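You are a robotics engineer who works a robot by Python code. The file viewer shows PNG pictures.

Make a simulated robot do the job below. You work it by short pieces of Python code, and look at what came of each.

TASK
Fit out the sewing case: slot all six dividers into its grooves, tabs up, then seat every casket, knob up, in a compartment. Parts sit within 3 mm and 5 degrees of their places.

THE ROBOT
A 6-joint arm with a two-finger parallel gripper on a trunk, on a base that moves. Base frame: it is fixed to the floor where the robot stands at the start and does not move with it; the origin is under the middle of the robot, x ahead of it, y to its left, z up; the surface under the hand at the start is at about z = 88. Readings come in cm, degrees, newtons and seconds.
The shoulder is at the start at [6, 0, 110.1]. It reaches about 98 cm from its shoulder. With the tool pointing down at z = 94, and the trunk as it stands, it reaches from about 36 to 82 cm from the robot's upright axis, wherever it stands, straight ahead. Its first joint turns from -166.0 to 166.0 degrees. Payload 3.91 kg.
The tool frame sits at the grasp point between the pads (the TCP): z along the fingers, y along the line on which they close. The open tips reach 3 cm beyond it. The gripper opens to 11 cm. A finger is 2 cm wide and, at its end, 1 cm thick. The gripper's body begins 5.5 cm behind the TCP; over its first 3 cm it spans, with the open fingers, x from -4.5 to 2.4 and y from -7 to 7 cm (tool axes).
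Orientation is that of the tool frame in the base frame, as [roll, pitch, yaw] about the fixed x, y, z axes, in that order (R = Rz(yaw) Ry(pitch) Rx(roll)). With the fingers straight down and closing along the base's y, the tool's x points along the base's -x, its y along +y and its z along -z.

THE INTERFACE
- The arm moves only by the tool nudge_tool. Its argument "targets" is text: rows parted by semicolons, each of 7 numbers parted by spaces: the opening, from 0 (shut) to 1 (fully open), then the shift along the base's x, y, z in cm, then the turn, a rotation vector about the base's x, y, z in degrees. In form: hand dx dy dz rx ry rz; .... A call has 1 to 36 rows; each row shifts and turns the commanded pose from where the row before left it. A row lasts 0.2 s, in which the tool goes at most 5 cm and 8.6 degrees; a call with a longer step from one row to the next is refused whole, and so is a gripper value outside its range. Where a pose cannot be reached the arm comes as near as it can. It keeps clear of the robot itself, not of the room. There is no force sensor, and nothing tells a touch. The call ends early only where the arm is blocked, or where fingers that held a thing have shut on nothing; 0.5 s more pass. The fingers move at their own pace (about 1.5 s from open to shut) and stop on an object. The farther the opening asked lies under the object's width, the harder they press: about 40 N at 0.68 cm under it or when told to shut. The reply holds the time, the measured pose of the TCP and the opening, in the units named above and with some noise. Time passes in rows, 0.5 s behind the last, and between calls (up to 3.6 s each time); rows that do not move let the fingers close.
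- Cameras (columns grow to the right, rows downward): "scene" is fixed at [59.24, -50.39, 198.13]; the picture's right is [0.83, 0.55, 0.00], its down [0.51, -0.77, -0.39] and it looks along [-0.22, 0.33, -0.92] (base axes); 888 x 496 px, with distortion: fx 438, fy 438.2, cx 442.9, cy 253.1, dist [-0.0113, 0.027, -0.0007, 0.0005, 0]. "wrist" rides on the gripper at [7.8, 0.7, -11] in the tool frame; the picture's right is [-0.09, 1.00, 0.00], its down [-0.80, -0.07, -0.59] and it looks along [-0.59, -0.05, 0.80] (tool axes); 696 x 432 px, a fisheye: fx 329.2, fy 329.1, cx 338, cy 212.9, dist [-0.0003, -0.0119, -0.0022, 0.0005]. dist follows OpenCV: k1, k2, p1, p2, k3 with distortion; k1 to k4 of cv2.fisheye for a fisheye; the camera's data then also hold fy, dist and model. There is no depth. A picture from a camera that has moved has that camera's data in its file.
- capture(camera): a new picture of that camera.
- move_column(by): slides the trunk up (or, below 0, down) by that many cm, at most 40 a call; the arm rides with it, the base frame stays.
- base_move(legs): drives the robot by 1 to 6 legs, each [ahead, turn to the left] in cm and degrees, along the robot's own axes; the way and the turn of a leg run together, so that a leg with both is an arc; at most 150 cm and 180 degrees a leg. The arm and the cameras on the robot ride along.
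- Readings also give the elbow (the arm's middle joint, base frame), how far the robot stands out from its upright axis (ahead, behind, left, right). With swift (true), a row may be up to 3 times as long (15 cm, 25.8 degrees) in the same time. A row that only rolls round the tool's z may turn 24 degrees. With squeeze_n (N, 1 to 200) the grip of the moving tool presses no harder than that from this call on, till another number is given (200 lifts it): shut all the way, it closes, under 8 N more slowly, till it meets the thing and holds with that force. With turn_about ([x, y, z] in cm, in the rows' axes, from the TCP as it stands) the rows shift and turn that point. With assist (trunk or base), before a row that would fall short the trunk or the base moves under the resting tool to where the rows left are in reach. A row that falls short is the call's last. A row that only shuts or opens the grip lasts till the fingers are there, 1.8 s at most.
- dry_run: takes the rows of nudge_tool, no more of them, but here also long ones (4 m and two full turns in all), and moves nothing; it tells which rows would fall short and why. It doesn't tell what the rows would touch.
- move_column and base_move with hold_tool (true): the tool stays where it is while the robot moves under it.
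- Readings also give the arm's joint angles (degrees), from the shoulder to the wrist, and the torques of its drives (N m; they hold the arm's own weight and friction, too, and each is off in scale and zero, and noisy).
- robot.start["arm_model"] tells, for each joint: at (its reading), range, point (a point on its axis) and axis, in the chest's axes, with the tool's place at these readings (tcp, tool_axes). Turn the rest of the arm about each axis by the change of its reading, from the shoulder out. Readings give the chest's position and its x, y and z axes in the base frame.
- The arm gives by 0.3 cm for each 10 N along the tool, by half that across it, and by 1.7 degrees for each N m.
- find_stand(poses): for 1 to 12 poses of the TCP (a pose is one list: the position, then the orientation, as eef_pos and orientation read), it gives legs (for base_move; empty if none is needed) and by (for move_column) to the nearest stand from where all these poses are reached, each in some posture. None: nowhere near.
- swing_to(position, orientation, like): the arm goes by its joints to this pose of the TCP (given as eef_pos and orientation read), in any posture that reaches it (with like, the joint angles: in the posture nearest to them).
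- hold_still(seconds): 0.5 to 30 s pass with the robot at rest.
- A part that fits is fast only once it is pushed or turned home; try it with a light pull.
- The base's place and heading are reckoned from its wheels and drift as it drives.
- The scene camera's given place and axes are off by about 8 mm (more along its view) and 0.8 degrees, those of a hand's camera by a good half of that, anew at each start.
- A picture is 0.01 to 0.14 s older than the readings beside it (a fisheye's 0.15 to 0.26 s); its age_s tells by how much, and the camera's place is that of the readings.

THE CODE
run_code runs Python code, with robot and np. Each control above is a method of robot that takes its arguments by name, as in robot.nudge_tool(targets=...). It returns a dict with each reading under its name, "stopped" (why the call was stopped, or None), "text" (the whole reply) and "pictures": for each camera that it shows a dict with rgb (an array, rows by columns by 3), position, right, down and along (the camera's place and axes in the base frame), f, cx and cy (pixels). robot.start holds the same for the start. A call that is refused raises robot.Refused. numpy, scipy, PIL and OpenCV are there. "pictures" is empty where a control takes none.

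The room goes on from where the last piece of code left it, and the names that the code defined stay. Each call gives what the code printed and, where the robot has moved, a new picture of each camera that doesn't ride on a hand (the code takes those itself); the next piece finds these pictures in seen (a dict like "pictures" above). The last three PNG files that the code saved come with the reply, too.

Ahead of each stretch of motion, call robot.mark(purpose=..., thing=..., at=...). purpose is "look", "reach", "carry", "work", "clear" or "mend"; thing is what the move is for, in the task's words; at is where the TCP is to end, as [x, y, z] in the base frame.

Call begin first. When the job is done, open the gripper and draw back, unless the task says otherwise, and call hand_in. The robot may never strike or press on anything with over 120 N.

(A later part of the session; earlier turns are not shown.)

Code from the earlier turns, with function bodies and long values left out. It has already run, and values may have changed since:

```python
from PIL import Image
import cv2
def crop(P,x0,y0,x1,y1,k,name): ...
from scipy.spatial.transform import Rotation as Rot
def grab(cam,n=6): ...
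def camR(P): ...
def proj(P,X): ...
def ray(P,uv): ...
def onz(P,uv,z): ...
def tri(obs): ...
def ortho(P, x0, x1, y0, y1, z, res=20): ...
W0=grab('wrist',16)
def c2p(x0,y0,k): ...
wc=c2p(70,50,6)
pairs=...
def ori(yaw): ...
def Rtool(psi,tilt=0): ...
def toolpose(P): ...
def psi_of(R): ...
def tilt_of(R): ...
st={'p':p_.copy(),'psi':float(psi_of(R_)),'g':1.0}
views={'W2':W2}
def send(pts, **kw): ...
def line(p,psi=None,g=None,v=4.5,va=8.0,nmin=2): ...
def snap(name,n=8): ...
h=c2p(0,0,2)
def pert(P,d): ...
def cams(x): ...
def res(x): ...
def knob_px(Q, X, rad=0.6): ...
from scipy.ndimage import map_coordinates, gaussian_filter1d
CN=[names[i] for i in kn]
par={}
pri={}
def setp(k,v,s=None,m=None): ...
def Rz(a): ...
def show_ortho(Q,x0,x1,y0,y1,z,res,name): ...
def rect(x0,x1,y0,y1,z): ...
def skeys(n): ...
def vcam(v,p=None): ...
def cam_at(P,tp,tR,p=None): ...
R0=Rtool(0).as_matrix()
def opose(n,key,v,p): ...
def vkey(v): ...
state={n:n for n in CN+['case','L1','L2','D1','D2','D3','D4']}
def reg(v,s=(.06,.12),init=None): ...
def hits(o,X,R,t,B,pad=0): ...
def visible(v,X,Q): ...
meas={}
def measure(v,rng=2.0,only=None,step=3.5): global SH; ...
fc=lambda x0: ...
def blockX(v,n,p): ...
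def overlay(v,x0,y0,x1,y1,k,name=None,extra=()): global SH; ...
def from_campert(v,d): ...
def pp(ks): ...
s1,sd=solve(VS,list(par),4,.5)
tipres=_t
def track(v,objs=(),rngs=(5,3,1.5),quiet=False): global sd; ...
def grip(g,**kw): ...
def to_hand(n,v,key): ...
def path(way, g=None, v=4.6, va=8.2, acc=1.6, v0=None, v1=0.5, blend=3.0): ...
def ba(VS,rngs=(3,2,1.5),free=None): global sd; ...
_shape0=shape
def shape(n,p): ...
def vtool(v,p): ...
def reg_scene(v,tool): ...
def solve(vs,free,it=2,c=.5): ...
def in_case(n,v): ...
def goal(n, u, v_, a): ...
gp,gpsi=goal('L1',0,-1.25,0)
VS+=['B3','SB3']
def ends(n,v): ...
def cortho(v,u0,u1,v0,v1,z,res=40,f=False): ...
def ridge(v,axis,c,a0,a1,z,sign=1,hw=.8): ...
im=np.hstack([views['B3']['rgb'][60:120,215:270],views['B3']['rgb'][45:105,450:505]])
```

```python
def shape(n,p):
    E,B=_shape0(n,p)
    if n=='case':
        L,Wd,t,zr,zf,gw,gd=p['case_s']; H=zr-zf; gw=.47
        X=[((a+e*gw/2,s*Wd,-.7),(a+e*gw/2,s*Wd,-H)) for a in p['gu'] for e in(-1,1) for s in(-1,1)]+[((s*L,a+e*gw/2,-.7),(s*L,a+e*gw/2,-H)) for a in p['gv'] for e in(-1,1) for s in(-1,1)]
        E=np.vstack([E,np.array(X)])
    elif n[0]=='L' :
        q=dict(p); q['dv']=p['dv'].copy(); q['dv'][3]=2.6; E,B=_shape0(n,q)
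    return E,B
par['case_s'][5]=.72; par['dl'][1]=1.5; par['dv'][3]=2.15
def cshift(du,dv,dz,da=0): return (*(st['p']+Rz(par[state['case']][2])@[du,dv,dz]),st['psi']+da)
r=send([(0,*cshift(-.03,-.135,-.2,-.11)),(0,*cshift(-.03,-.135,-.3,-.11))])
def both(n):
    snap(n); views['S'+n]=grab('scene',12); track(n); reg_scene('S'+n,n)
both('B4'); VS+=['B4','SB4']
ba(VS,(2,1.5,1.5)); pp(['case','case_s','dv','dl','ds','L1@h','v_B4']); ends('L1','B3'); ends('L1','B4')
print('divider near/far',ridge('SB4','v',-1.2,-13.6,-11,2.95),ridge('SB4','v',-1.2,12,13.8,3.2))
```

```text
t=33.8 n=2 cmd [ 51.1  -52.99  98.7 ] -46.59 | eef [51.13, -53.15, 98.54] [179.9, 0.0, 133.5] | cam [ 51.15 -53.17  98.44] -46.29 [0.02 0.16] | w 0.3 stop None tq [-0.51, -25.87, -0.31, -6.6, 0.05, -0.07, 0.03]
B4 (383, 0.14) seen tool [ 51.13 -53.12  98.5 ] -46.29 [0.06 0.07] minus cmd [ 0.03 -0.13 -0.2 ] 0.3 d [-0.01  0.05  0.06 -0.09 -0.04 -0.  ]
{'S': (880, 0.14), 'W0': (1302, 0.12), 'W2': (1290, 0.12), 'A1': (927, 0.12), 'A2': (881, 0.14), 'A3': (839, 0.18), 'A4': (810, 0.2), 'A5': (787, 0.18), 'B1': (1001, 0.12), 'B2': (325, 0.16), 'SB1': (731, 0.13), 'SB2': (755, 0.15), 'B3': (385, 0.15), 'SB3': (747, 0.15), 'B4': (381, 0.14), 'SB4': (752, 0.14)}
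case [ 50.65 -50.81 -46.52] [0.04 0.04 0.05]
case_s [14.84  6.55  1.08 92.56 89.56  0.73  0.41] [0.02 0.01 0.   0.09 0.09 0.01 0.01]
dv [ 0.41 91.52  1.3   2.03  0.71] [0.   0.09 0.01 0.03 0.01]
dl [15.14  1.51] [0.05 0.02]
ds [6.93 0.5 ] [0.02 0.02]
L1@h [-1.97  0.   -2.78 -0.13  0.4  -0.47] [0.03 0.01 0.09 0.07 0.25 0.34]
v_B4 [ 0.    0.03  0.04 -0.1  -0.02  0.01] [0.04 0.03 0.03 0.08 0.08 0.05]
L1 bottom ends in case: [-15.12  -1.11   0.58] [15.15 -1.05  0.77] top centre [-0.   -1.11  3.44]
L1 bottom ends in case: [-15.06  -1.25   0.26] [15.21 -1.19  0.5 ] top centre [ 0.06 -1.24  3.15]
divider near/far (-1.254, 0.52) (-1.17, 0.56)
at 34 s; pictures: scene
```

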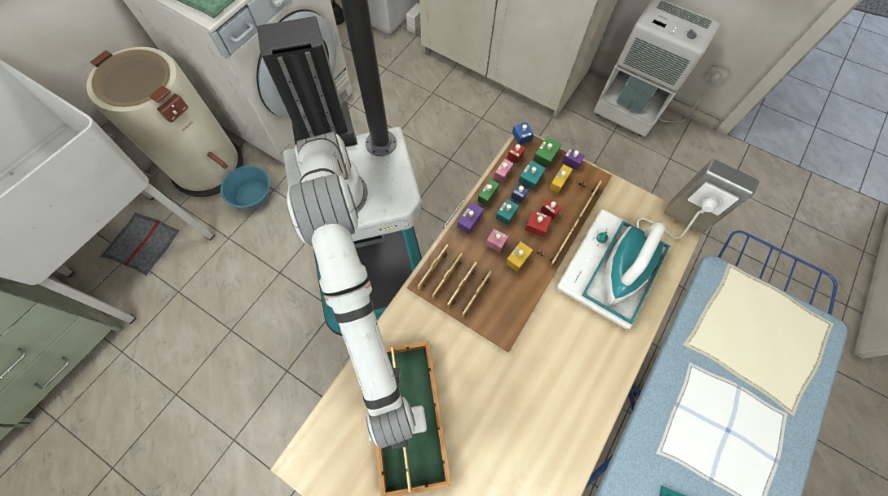

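```python
r=send([(0,*cshift(-.07,-.02,-.15,-.15)),(0,*cshift(-.07,-.02,-.45,-.15)),(0,*cshift(-.07,-.02,-.75,-.15)),(0,*cshift(-.07,-.02,-1.0,-.15))])
def refit(n,key,vs,case=False):
    # new in-hand pose (and case pose) for these views only
    setp(key,par[state[n]],[.1,.05,.1,1,1,1.5]); state[n]=key; fr=[key]
    if case:
        ck='case_'+vs[0]; setp(ck,par[state['case']],[.3,.3,1]); state['case']=ck; fr.append(ck)
    for v in vs: views[v]['state']=dict(state)
    ba(vs,(3,2,1.5),fr+['v_'+vs[0]]); pp(fr)
both('B5'); refit('L1','L1@h5',['B5','SB5'],True); ends('L1','B5')
overlay('B5',130,0,590,250,3,'a.png'); crop(views['SB5'],350,335,470,496,6,'b.png')
```

```text
t=34.8 n=4 cmd [ 51.04 -52.95  97.7 ] -46.74 | eef [51.24, -53.09, 97.49] [180.0, -0.3, 133.3] | cam [ 51.11 -53.03  97.43] -46.72 [-0.14  0.38] | w 0.33 stop None tq [-0.62, -23.65, -0.33, -4.47, 0.27, 0.65, 0.07]
B5 (382, 0.15) seen tool [ 51.09 -53.08  97.66] -46.66 [-0.19  0.35] minus cmd [ 0.05 -0.13 -0.04] 0.08 d [-0.02 -0.05  0.23 -0.03  0.06  0.06]
{'B5': (381, 0.13), 'SB5': (750, 0.14)}
L1@h5 [-1.92  0.   -2.77  0.13  0.3   0.19] [0.03 0.01 0.08 0.08 0.49 1.05]
case_B5 [ 50.66 -50.81 -46.49] [0.02 0.02 0.06]
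L1 bottom ends in case: [-15.16  -1.21  -0.27] [15.11 -1.22 -0.58] top centre [ 0.   -1.24  2.35]
at 35 s; pictures: scene, a.png, b.png
```

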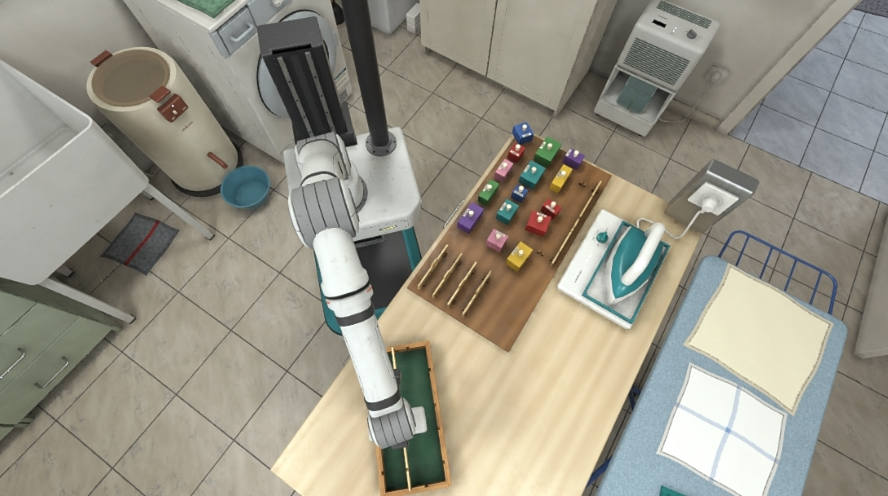

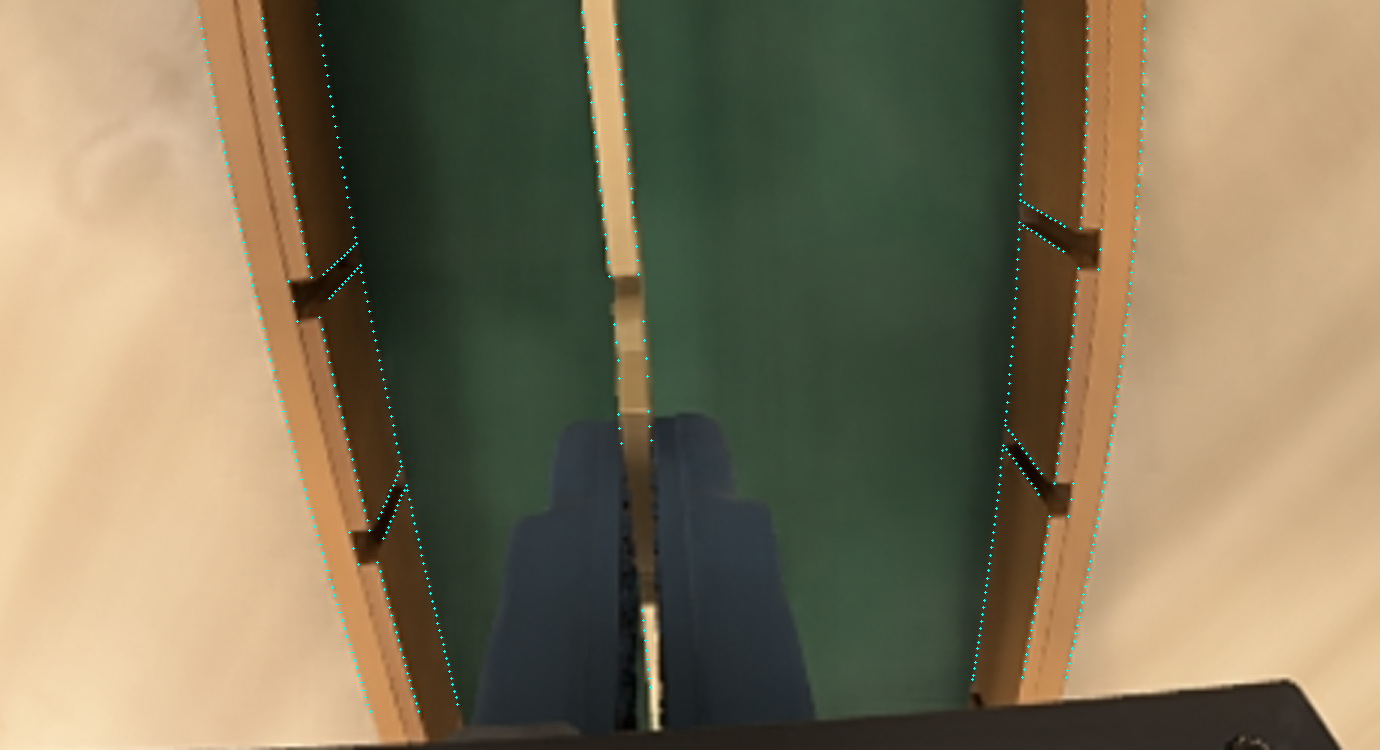

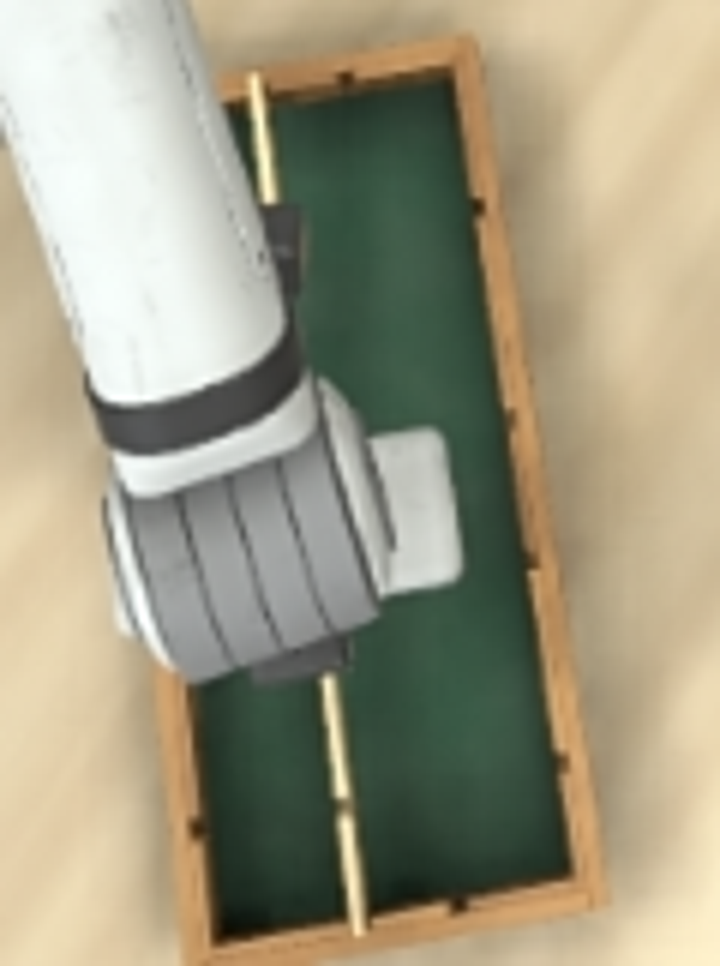

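```python
r=send([(0,*cshift(.1,0,-.05)),(0,*cshift(.1,0,-.3)),(0,*cshift(.1,0,-.55))])
both('B6'); refit('L1','L1@h6',['B6','SB6'],True); ends('L1','B6')
```

```text
t=35.9 n=3 cmd [ 51.11 -53.02  97.15] -46.74 | eef [51.24, -53.13, 96.95] [-180.0, 0.0, 133.3] | cam [ 51.14 -53.07  96.92] -46.71 [0.04 0.14] | w 0.3 stop None tq [-0.54, -25.76, -0.38, -5.84, 0.09, 0.13, 0.12]
B6 (379, 0.14) seen tool [ 51.13 -53.14  96.8 ] -46.65 [-0.06  0.16] minus cmd [ 0.03 -0.11 -0.35] 0.09 d [-0.01 -0.07 -0.12  0.02  0.1   0.06]
{'B6': (379, 0.14), 'SB6': (750, 0.14)}
L1@h6 [-1.91 -0.   -2.73  0.09  0.49  1.37] [0.03 0.01 0.07 0.08 0.45 1.01]
case_B6 [ 50.66 -50.81 -46.49] [0.02 0.02 0.06]
L1 bottom ends in case: [-15.11  -1.21  -0.85] [15.16 -1.24 -1.66] top centre [ 0.1  -1.25  1.52]
at 36 s; pictures: scene
```

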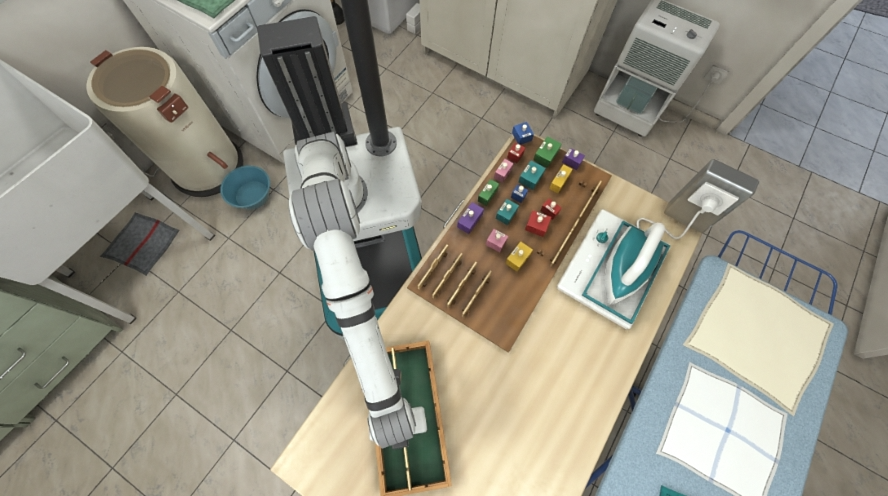

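```python
def rowedges(v):
    rows=np.arange(80,225); cols=338.3+(rows-92)*0.073
    pr=np.mean([map_coordinates(views[v]['rgbf'][...,0],[rows,cols+o],order=1) for o in(-1,0,1)],0); G=gaussian_filter1d(pr,.7,order=1); A=np.abs(G)
    return [(round(rows[i]+.5*(A[i-1]-A[i+1])/(A[i-1]-2*A[i]+A[i+1]),2),int(G[i])) for i in range(1,len(G)-1) if A[i]>A[i-1] and A[i]>=A[i+1] and A[i]>3.5]
for v in('A5','B2','B3','B4','B5','B6'): print(v,[(float(a),b) for a,b in rowedges(v)])
Q=cam_at(W0,np.zeros(3),R0)
for pit in(0,2,4):
    R=Rot.from_euler('y',pit,degrees=True).as_matrix(); c=np.array([0,0,-2.2])
    X=np.array([[-1.36,0,0],[-.64,0,0],[.2,0,0],[.45,0,1.3],[4.36,0,0]])+[-1.97,0,-2.78]
    print(pit,proj(Q,(X-c)@R.T+c)[:,1].round(2))
im=np.hstack([views[v]['rgb'][0:240,310:370] for v in('B4','B5','B6')]); crop(im,0,0,180,240,5,'a.png')
im=np.hstack([views[v]['rgb'][335:375,378:412] for v in('S','SB4','SB5','SB6')]); crop(im,0,0,136,40,10,'b.png')
for v in('SB3','SB4','SB5','SB6'): print(v,ridge(v,'v',-1.6,-14.2,-12,0),ridge(v,'v',-1.5,12.5,14.3,0))
print(Rz(par['case'][2]).T@(vcam('S')['position']-[*par['case'][:2],92.56]))
```

```text
A5 [(89.84, -23), (94.33, -8), (101.73, 10), (104.52, 9), (107.86, -3), (116.23, 4), (136.0, -15), (150.38, -5), (154.28, -7), (162.57, -12), (188.41, 12), (201.87, 47), (209.97, 5), (222.33, 4)]
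B2 [(90.38, -27), (94.07, -6), (98.22, 8), (100.57, 7), (105.71, 12), (116.0, -7), (133.92, 10), (136.04, -8), (142.32, -8), (150.18, -5), (154.75, -6), (188.73, -4), (201.89, 55), (205.27, -5), (211.32, 5), (214.11, -6), (219.31, -5), (222.95, 5)]
B3 [(90.99, -32), (94.03, -10), (98.38, 13), (105.66, 11), (116.03, -8), (135.97, -21), (152.46, -4), (154.8, -4), (188.19, 9), (190.6, -9), (201.86, 62), (205.97, -4), (210.59, 5), (213.99, -5), (219.5, -5)]
B4 [(91.01, -31), (94.03, -11), (98.25, 13), (105.64, 11), (116.08, -6), (135.97, -19), (149.47, -3), (152.77, -5), (201.87, 61), (205.27, -3), (210.97, 6), (214.07, -4), (219.49, -5)]
B5 [(91.34, -40), (98.74, 13), (106.32, 7), (116.38, -10), (135.05, 8), (137.23, -26), (145.6, -4), (152.49, -4), (154.81, -4), (190.05, -6), (193.17, -4), (201.18, 50), (210.16, 8), (213.68, -6), (219.11, -5)]
B6 [(92.08, -54), (94.97, 13), (101.11, 8), (106.96, 12), (116.99, -3), (138.6, -19), (153.26, -4), (154.97, -4), (200.2, 53), (203.89, -6), (210.97, 6), (214.11, -4), (219.48, -5), (222.37, 4)]
0 [ 90.14 106.12 124.16 141.35 202.14]
2 [ 90.44 106.37 124.27 142.46 200.84]
4 [ 90.85 106.69 124.42 143.6  199.52]
SB3 (-1.378, 0.48) (-1.334, 0.54)
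SB4 (-1.467, 0.5) (-1.394, 0.58)
SB5 (-1.373, 0.5) (-1.348, 0.52)
SB6 (-1.36, 0.48) (-1.324, 0.52)
[  5.60804055   6.08308969 106.23602477]
at 36 s; pictures: a.png, b.png
```

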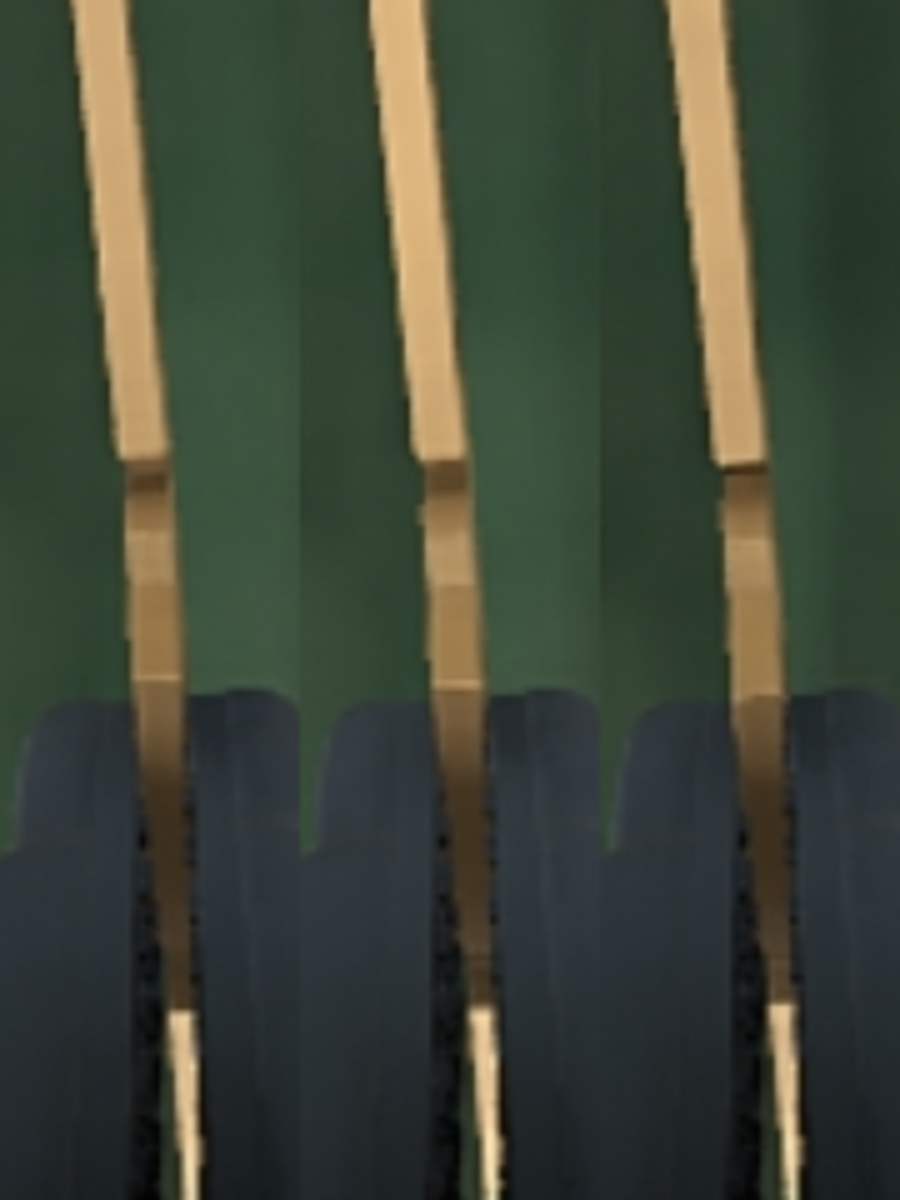

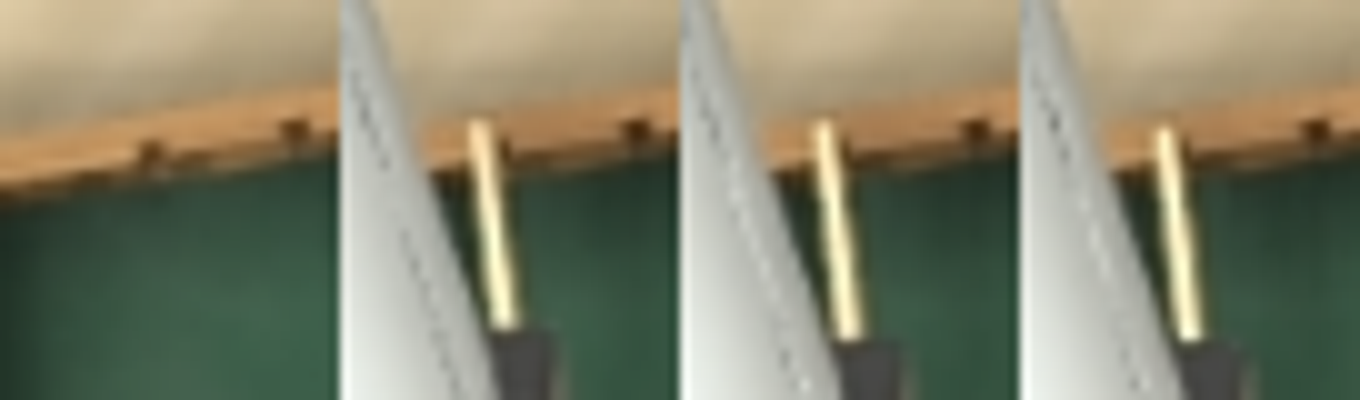

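```python
r=send([(0,*cshift(.02,0,-.2)),(0,*cshift(.02,0,-.45))])
both('B7'); print([(float(a),b) for a,b in rowedges('B7')])
im=np.hstack([views[v]['rgb'][335:375,378:412] for v in('SB4','SB5','SB6','SB7')]); crop(im,0,0,136,40,10,'b.png')
```

```text
t=36.7 n=2 cmd [ 51.12 -53.04  96.7 ] -46.74 | eef [51.24, -53.07, 96.41] [179.9, 0.0, 133.3] | cam [ 51.07 -53.08  96.3 ] -46.73 [0.12 0.2 ] | w 0.3 stop None tq [0.66, -25.56, -0.33, -6.19, -0.03, -0.04, 0.04]
B7 (381, 0.15) seen tool [ 51.11 -53.15  96.54] -46.61 [0.14 0.11] minus cmd [-0.01 -0.11 -0.16] 0.13 d [ 0.04 -0.07  0.24 -0.09 -0.02  0.12]
[(92.12, -55), (95.02, 13), (100.28, 9), (107.02, 13), (117.15, -4), (138.57, -19), (153.44, -4), (200.18, 52), (203.21, -6), (208.26, 3), (211.13, 6), (214.12, -3), (219.29, -5), (222.41, 3)]
at 37 s; pictures: scene, b.png
```

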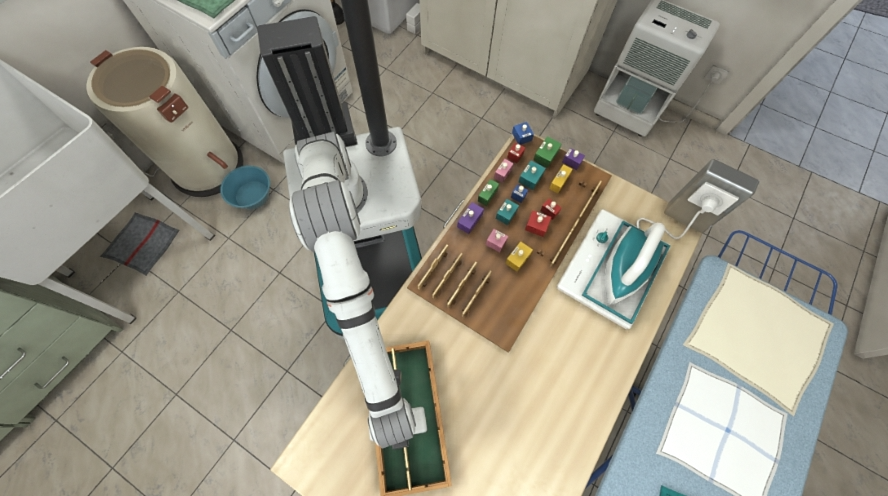

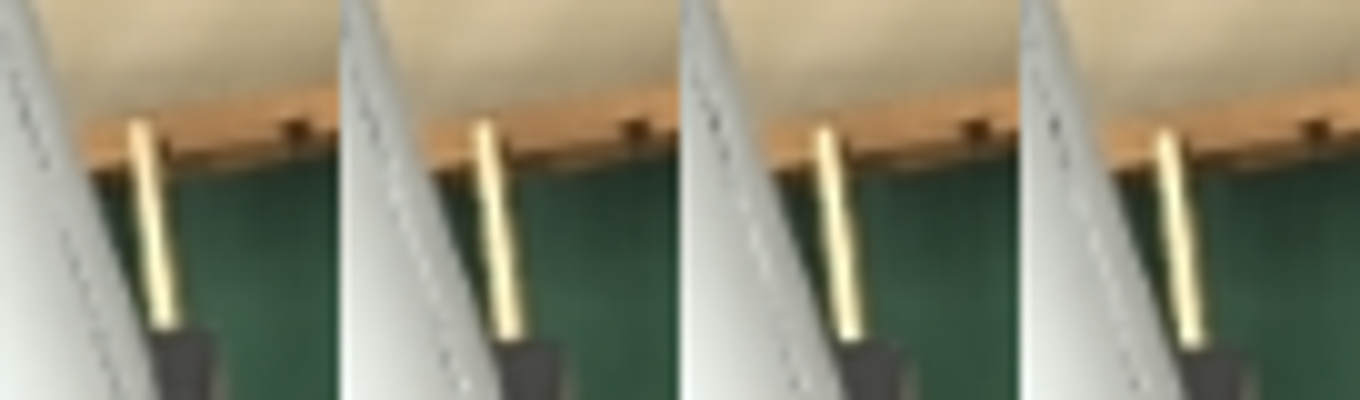

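```python
r=send([(0,*cshift(0,0,-.4)),(0,*cshift(-.02,0,-.8)),(0,*cshift(-.05,0,-1.15)),(0,*cshift(-.06,0,-1.35)),(0,*cshift(-.06,0,-1.5))])
both('B8'); print([(float(a),b) for a,b in rowedges('B8')]); refit('L1','L1@h8',['B8','SB8'],True); ends('L1','B8')
overlay('B8',130,0,590,250,3,'a.png');
```

```text
t=37.9 n=5 cmd [ 51.08 -53.    95.2 ] -46.74 | eef [51.16, -53.04, 95.44] [179.9, 0.5, 133.3] | cam [ 51.05 -52.96  95.42] -46.72 [ 0.4  -0.16] | w 0.3 stop None tq [-0.41, -19.11, -0.41, -3.32, 0.16, 0.25, 0.11]
B8 (377, 0.14) seen tool [ 51.04 -53.04  95.41] -46.64 [ 0.44 -0.35] minus cmd [-0.04 -0.05  0.21] 0.1 d [-0.02 -0.08 -0.01 -0.2  -0.04  0.08]
[(91.47, -35), (98.64, 11), (106.96, 12), (116.5, -13), (135.07, 6), (137.25, -22), (152.3, -4), (155.22, -4), (189.9, -9), (201.87, 48), (207.89, 4), (211.19, 7), (214.14, -3), (219.57, -4), (222.7, 4)]
{'B8': (375, 0.14), 'SB8': (752, 0.14)}
L1@h8 [-1.93  0.   -2.77 -0.01  0.27  1.07] [0.03 0.01 0.08 0.08 0.54 1.  ]
case_B8 [ 50.65 -50.8  -46.5 ] [0.02 0.02 0.06]
L1 bottom ends in case: [-15.18  -1.19  -2.57] [15.09 -1.28 -2.84] top centre [-0.02 -1.25  0.06]
at 38 s; pictures: scene, a.png
```

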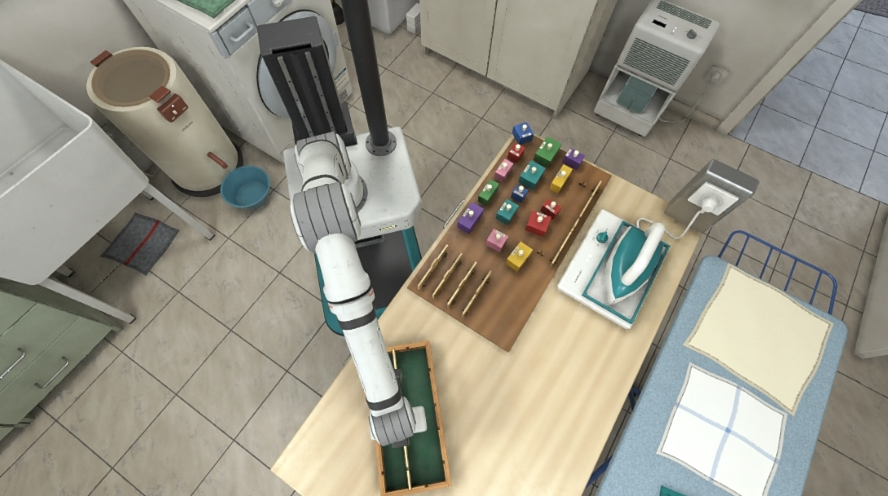

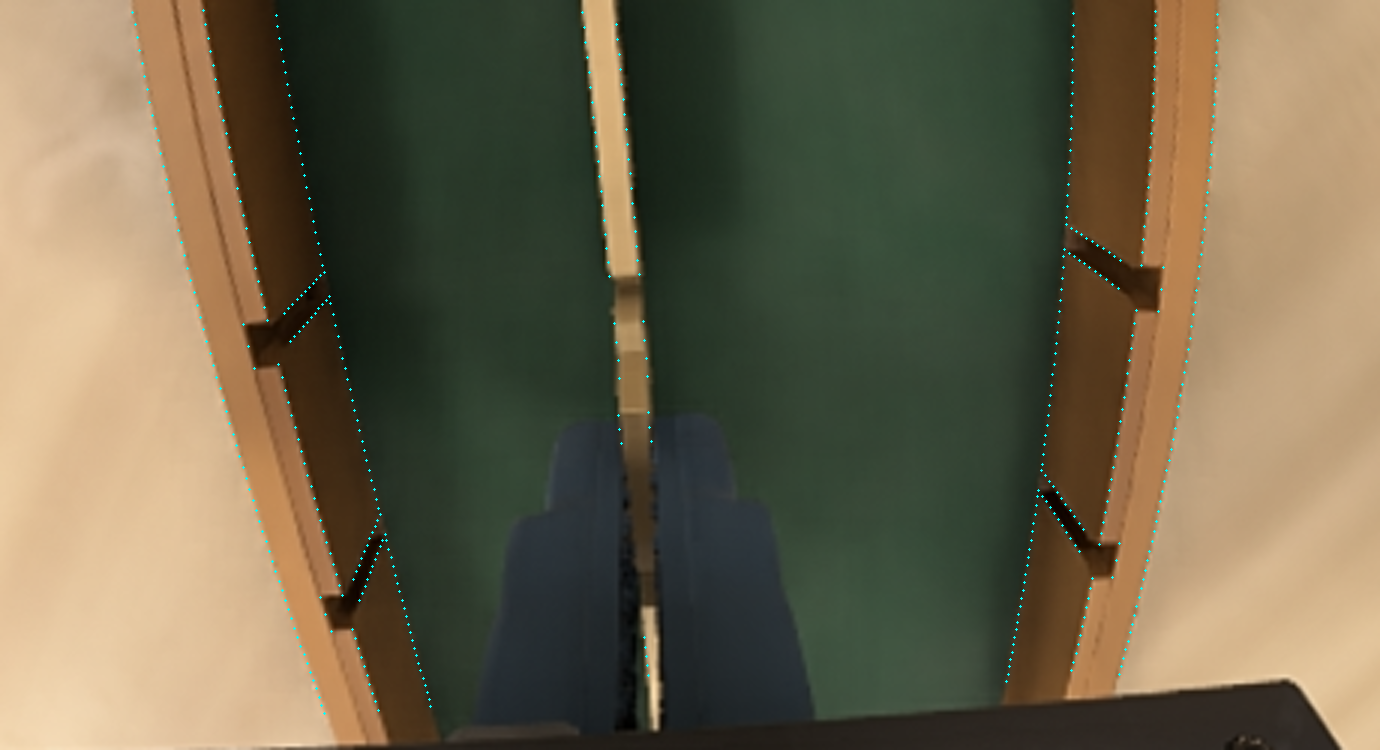

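```python
def face(v,n,side,a0,a1,z0,z1,off,res=60):
    R,t=opose(n,views[v]['state'][n],v,par); Q=vcam(v)
    A=a0+(np.arange(int((a1-a0)*res))+.5)/res; Z=z1-(np.arange(int((z1-z0)*res))+.5)/res; Z,A=np.meshgrid(Z,A,indexing='ij')
    X=np.stack([A,np.full_like(A,off),Z] if side=='y' else [np.full_like(A,off),A,Z],-1)
    uv=proj(Q,X@R.T+t).astype(np.float32); im=cv2.remap(views[v]['rgbf'],uv[...,0],uv[...,1],cv2.INTER_CUBIC)
    im=np.clip(im*1.8,0,255).astype(np.uint8)
    for z in np.arange(np.ceil(z0),z1): im[int((z1-z)*res),::6]=(0,255,255)
    return im
ims=[face('A4','L2','y',-10,10,-4,1.5,-.2),face('A2','L2','y',-3.5,16.5,-4,1.5,-.2),face('B1','L2','y',-3.5,16.5,-4,1.5,-.2),face('B1','D4','y',-10,10,-4,1.5,.2)]
Image.fromarray(np.vstack(ims)).save('a.png')
ims=[face('A4','teal3','y',-5,5,-4.5,.5,-2.45),face('A4','blue2','x',-5,5,-4.5,.5,1.7)]
ims2=[face('B1','yellow1','x',-5,5,-4.5,.5,-3.2),face('B1','pink2','y',-5,5,-4.5,.5,-1.95)]
Image.fromarray(np.vstack([np.hstack(ims),np.hstack(ims2)])).save('b.png')
print(tri([(vcam('B2'),h(1155,207)),(vcam('A1'),h(224,191)),(vcam('S'),pairs['matB'][0])]))
print(tri([(vcam('B1'),c2p(90,0,9)(1253,422)),(vcam('W0'),wc(878,396))]))
```

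```text
Traceback (most recent call last):
  File "code30", line 10, in <module>
    ims=[face('A4','L2','y',-10,10,-4,1.5,-.2),face('A2','L2','y',-3.5,16.5,-4,1.5,-.2),face('B1','L2','y',-3.5,16.5,-4,1.5,-.2),face('B1','D4','y',-10,10,-4,1.5,.2)]
         ~~~~^^^^^^^^^^^^^^^^^^^^^^^^^^^^^^^^^
  File "code30", line 8, in face
    for z in np.arange(np.ceil(z0),z1): im[int((z1-z)*res),::6]=(0,255,255)
                                        ~~^^^^^^^^^^^^^^^^^^^^^
IndexError: index 330 is out of bounds for axis 0 with size 330
at 38 s; pictures: none, as the robot has not moved
```

```python
ims=[face('A4','L2','y',-10,10,-3.9,1.5,-.2),face('A2','L2','y',-3.5,16.5,-3.9,1.5,-.2),face('B1','L2','y',-3.5,16.5,-3.9,1.5,-.2),face('B1','D4','y',-10,10,-3.9,1.5,.2)]
Image.fromarray(np.vstack(ims)).save('a.png')
ims=[face('A4','teal3','y',-5,5,-4.5,.5,-2.45),face('A4','blue2','x',-5,5,-4.5,.5,1.7)]
ims2=[face('B1','yellow1','x',-5,5,-4.5,.5,-3.2),face('B1','pink2','y',-5,5,-4.5,.5,-1.95)]
Image.fromarray(np.vstack([np.hstack(ims),np.hstack(ims2)])).save('b.png')
print(tri([(vcam('B2'),h(1155,207)),(vcam('A1'),h(224,191)),(vcam('S'),pairs['matB'][0])]))
print(tri([(vcam('B1'),c2p(90,0,9)(1253,422)),(vcam('W0'),wc(878,396))]))
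```

```text
(array([ 62.74321066, -24.46898579,  88.34404643]), [array([0.4, 0.5]), array([0.4, 0.1]), array([-0.3,  0.1])])
(array([ 45.1575423 , -33.86241435,  88.58611935]), [array([0.2, 0.1]), array([-0.1, -0. ])])
at 38 s; pictures: a.png, b.png
```

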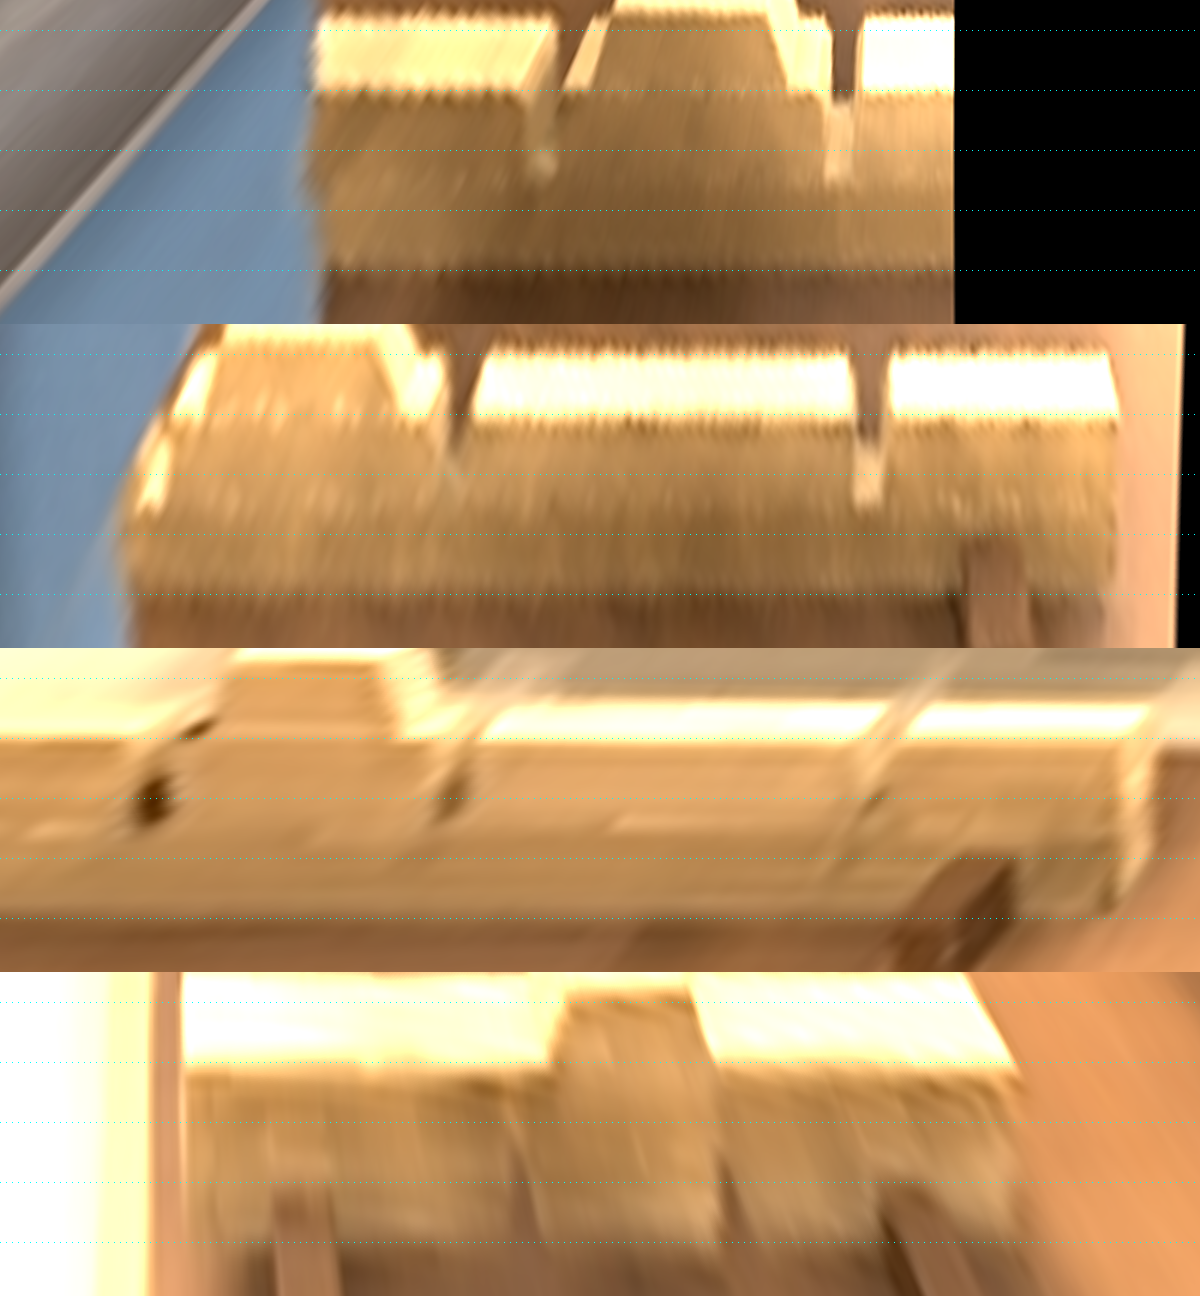

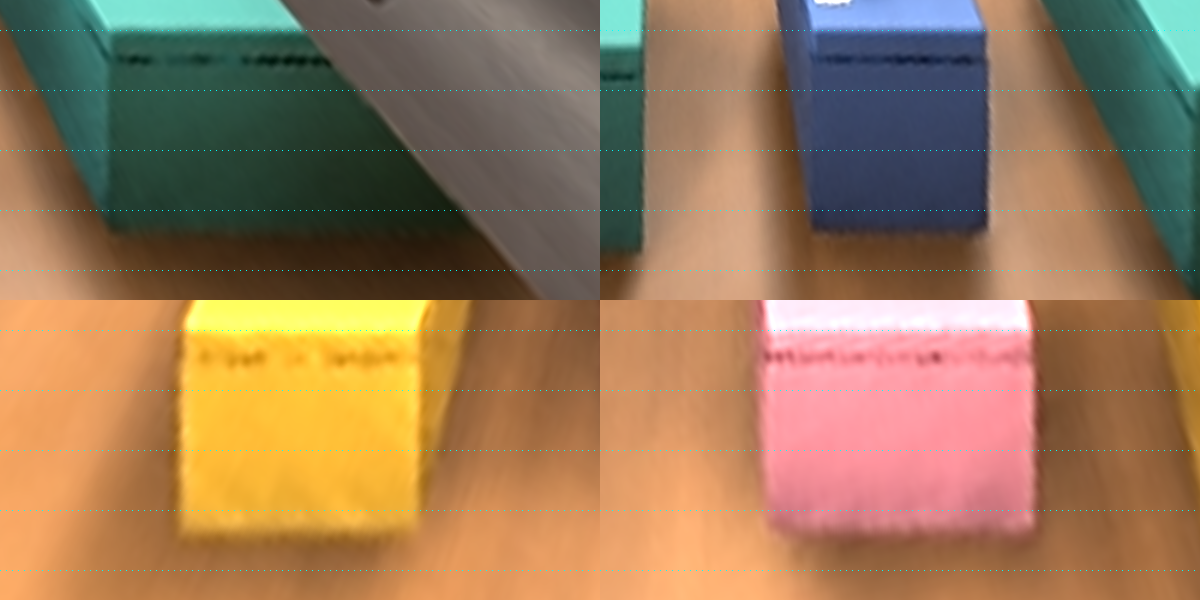

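```python
robot.mark(purpose='work',thing='long divider',at=[51.1,-53.0,95.3])
r=send([(0,*cshift(0,0,-.2)),(0,*cshift(0,0,-.4))])
both('B9'); print([(float(a),b) for a,b in rowedges('B9')]); refit('L1','L1@h9',['B9','SB9'],True); ends('L1','B9')
```

```text
t=38.5 n=2 cmd [ 51.08 -53.    94.8 ] -46.74 | eef [51.16, -53.05, 95.44] [179.9, 0.5, 133.3] | cam [ 51.05 -52.96  95.41] -46.72 [ 0.42 -0.12] | w 0.3 stop None tq [0.35, -14.39, -0.38, -1.99, 0.04, -0.23, 0.08]
B9 (374, 0.12) seen tool [ 51.03 -53.04  95.41] -46.64 [ 0.49 -0.29] minus cmd [-0.05 -0.05  0.61] 0.1 d [-0.02 -0.08 -0.   -0.18 -0.06  0.07]
[(91.44, -35), (98.47, 11), (106.94, 12), (116.52, -13), (135.1, 7), (137.25, -23), (152.64, -4), (155.16, -4), (189.93, -9), (201.87, 49), (207.9, 4), (210.99, 7), (214.12, -3), (219.55, -4), (222.52, 4)]
{'B9': (376, 0.12), 'SB9': (749, 0.14)}
L1@h9 [-1.92  0.   -2.8  -0.03  0.09  1.26] [0.03 0.01 0.07 0.08 0.5  0.93]
case_B9 [ 50.65 -50.8  -46.5 ] [0.02 0.02 0.06]
L1 bottom ends in case: [-15.18  -1.2   -2.56] [15.1  -1.29 -2.93] top centre [-0.01 -1.26  0.03]
at 39 s; pictures: scene
```

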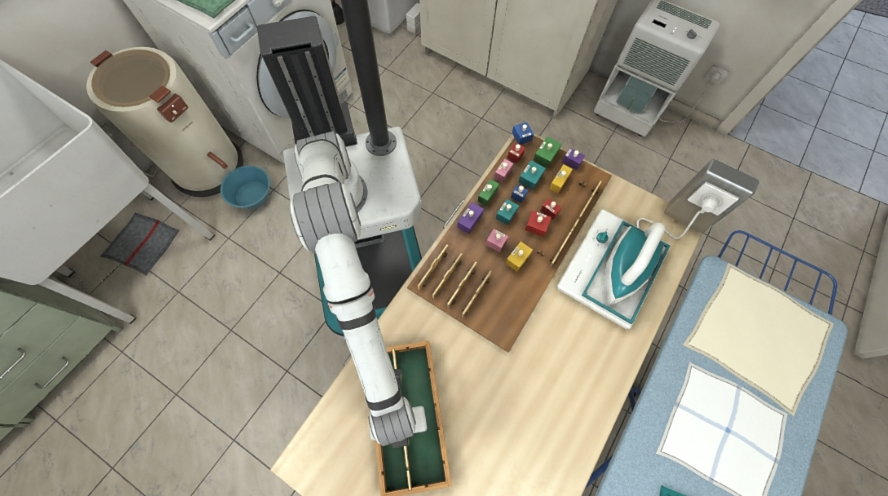

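```python
def placed(n,u,v_,a,z):
    k=n+'@c'; setp(k,[u,v_,z,a,0,0],[.1,.1,.1,1,.3,.2] if n not in CN else [.2,.2,.3,2,1.5,1.5]); state[n]=k
def tabxy(n):
    q=par[state[n]]; return np.array([q[0],q[1],0])+Rz(q[2])@[1.5 if n[0]=='L' else .5,0,0]
state['case']='case'
robot.mark(purpose='clear',thing='long divider',at=[51.1,-53.0,100])
g=1.6/11
r=send([(0,*cshift(0,0,.65)),(g,*cshift(0,0,.65))]); placed('L1',0,-1.25,0,0)
t=tabxy('L2'); ps=par['L2'][2]; print(t,ps)
robot.mark(purpose='reach',thing='long divider',at=[t[0],t[1],93.8])
r=send(path([(st['p'][0],st['p'][1],101.5,st['psi']),(t[0],t[1],101.5,ps),(t[0],t[1],94.0,ps)],v0=1.2))
P=snap('C1'); track('C1'); overlay('C1',130,0,660,250,2,'a.png');
```

```text
t=39.6 n=2 cmd [ 51.08 -53.    95.45] -46.74 | eef [51.15, -53.0, 95.28] [-179.7, -0.1, 133.3] | cam [ 51.07 -53.16  95.34] -46.7 [-0.19 -0.13] | w 1.6 stop None tq [-0.07, -25.08, -0.32, -6.58, 0.07, 0.1, 0.01]
[60.0584198  14.92920838  0.        ] -88.87726014061816
t=44.2 n=21 cmd [60.06 14.93 94.  ] -88.88 | eef [60.25, 14.79, 93.92] [-179.8, -0.2, 91.5] | cam [60.16 14.63 93.92] -88.6 [-0.21  0.28] | w 1.6 stop None tq [-0.31, -27.16, -0.39, -6.37, 0.11, -0.11, -0.01]
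C1 (596, 0.49) seen tool [60.24 14.83 93.9 ] -88.81 [-0.31  0.43] minus cmd [ 0.18 -0.1  -0.1 ] 0.07 d [ 0.08  0.2  -0.03  0.15  0.1  -0.21]
at 44 s; pictures: scene, a.png
```

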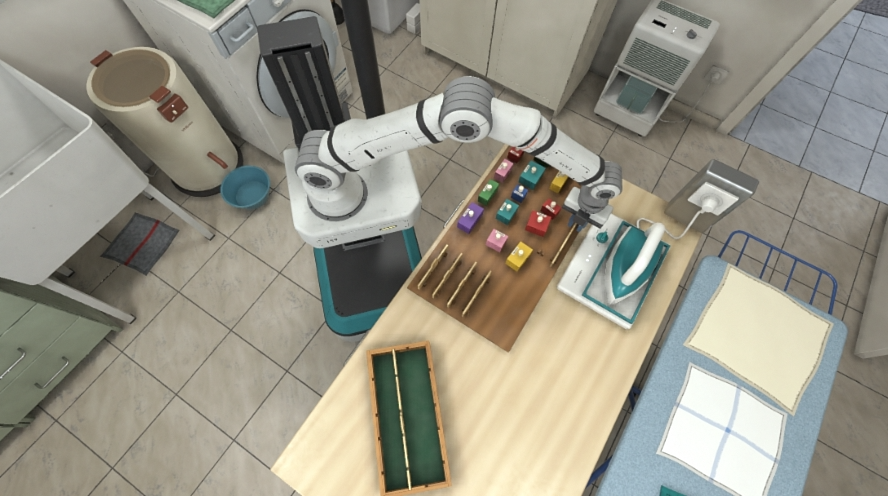

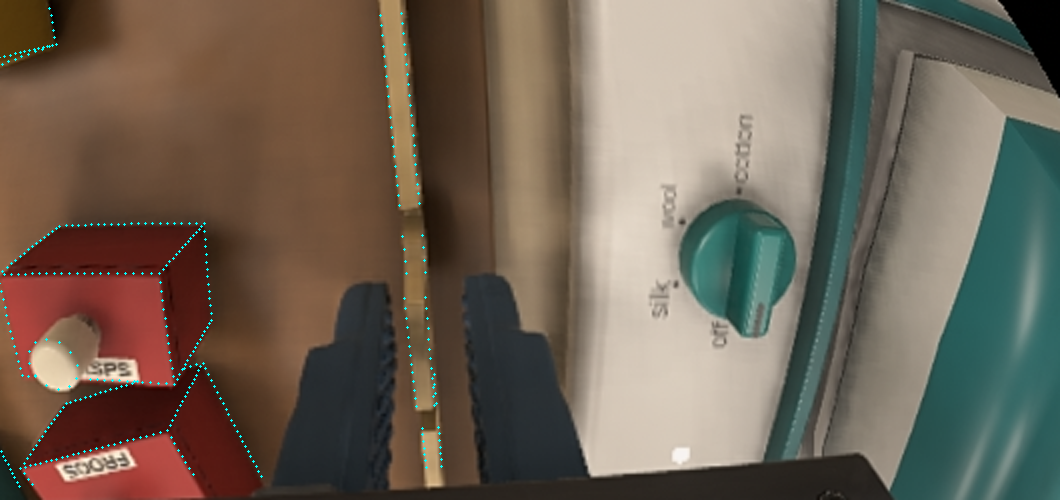

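```python
views['SC1']=grab('scene',12); reg_scene('SC1','C1'); VS+=['C1','SC1']
ba(VS,(3,2,1.5,1.5)); pp(['cz','case','case_s','dv','dl','ds','L2','L1@c','mount','tip','red2','red3','yellow2','v_C1'])
track('C1'); overlay('C1',0,0,460,250,3,'a.png'); crop(views['SC1'],350,335,470,496,6,'b.png')
```

```text
{'S': (882, 0.14), 'W0': (1317, 0.12), 'W2': (1294, 0.12), 'A1': (932, 0.13), 'A2': (882, 0.14), 'A3': (839, 0.18), 'A4': (811, 0.2), 'A5': (788, 0.21), 'B1': (1000, 0.12), 'B2': (323, 0.16), 'SB1': (730, 0.13), 'SB2': (757, 0.15), 'B3': (384, 0.15), 'SB3': (748, 0.15), 'B4': (380, 0.13), 'SB4': (751, 0.14), 'C1': (651, 0.26), 'SC1': (715, 0.15)}
cz [88.83 92.16 93.8   0.61] [0.09 0.09 0.09 0.  ]
case [ 50.6  -50.77 -46.55] [0.04 0.04 0.05]
case_s [14.81  6.54  1.08 92.61 89.63  0.73  0.41] [0.02 0.01 0.   0.09 0.09 0.01 0.01]
dv [ 0.41 91.58  1.3   2.03  0.71] [0.   0.09 0.01 0.03 0.01]
dl [15.11  1.51] [0.05 0.02]
ds [6.91 0.5 ] [0.02 0.02]
L2 [ 60.    16.34 -88.9 ] [0.03 0.03 0.05]
L1@c [ 0.   -1.23  0.   -0.09 -0.   -0.  ] [0.1  0.02 0.1  0.11 0.3  0.2 ]
mount [-0.18  0.52  0.69 -0.07 -0.21 -0.28] [0.02 0.05 0.07 0.04 0.05 0.05]
tip [0.94 3.  ] [0.02 0.08]
red2 [51.33  9.75 11.39] [0.02 0.03 0.09]
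red3 [52.11 15.76 -8.  ] [0.03 0.03 0.09]
yellow2 [49.72 26.14 91.36] [0.03 0.04 0.14]
v_C1 [ 0.06  0.16  0.03 -0.03 -0.    0.01] [0.03 0.04 0.03 0.06 0.06 0.05]
C1 (654, 0.27) seen tool [60.22 14.79 93.95] -88.59 [-0.22  0.24] minus cmd [ 0.16 -0.14 -0.05] 0.29 d [ 0.06  0.16  0.03 -0.04  0.01  0.01]
at 44 s; pictures: a.png, b.png
```

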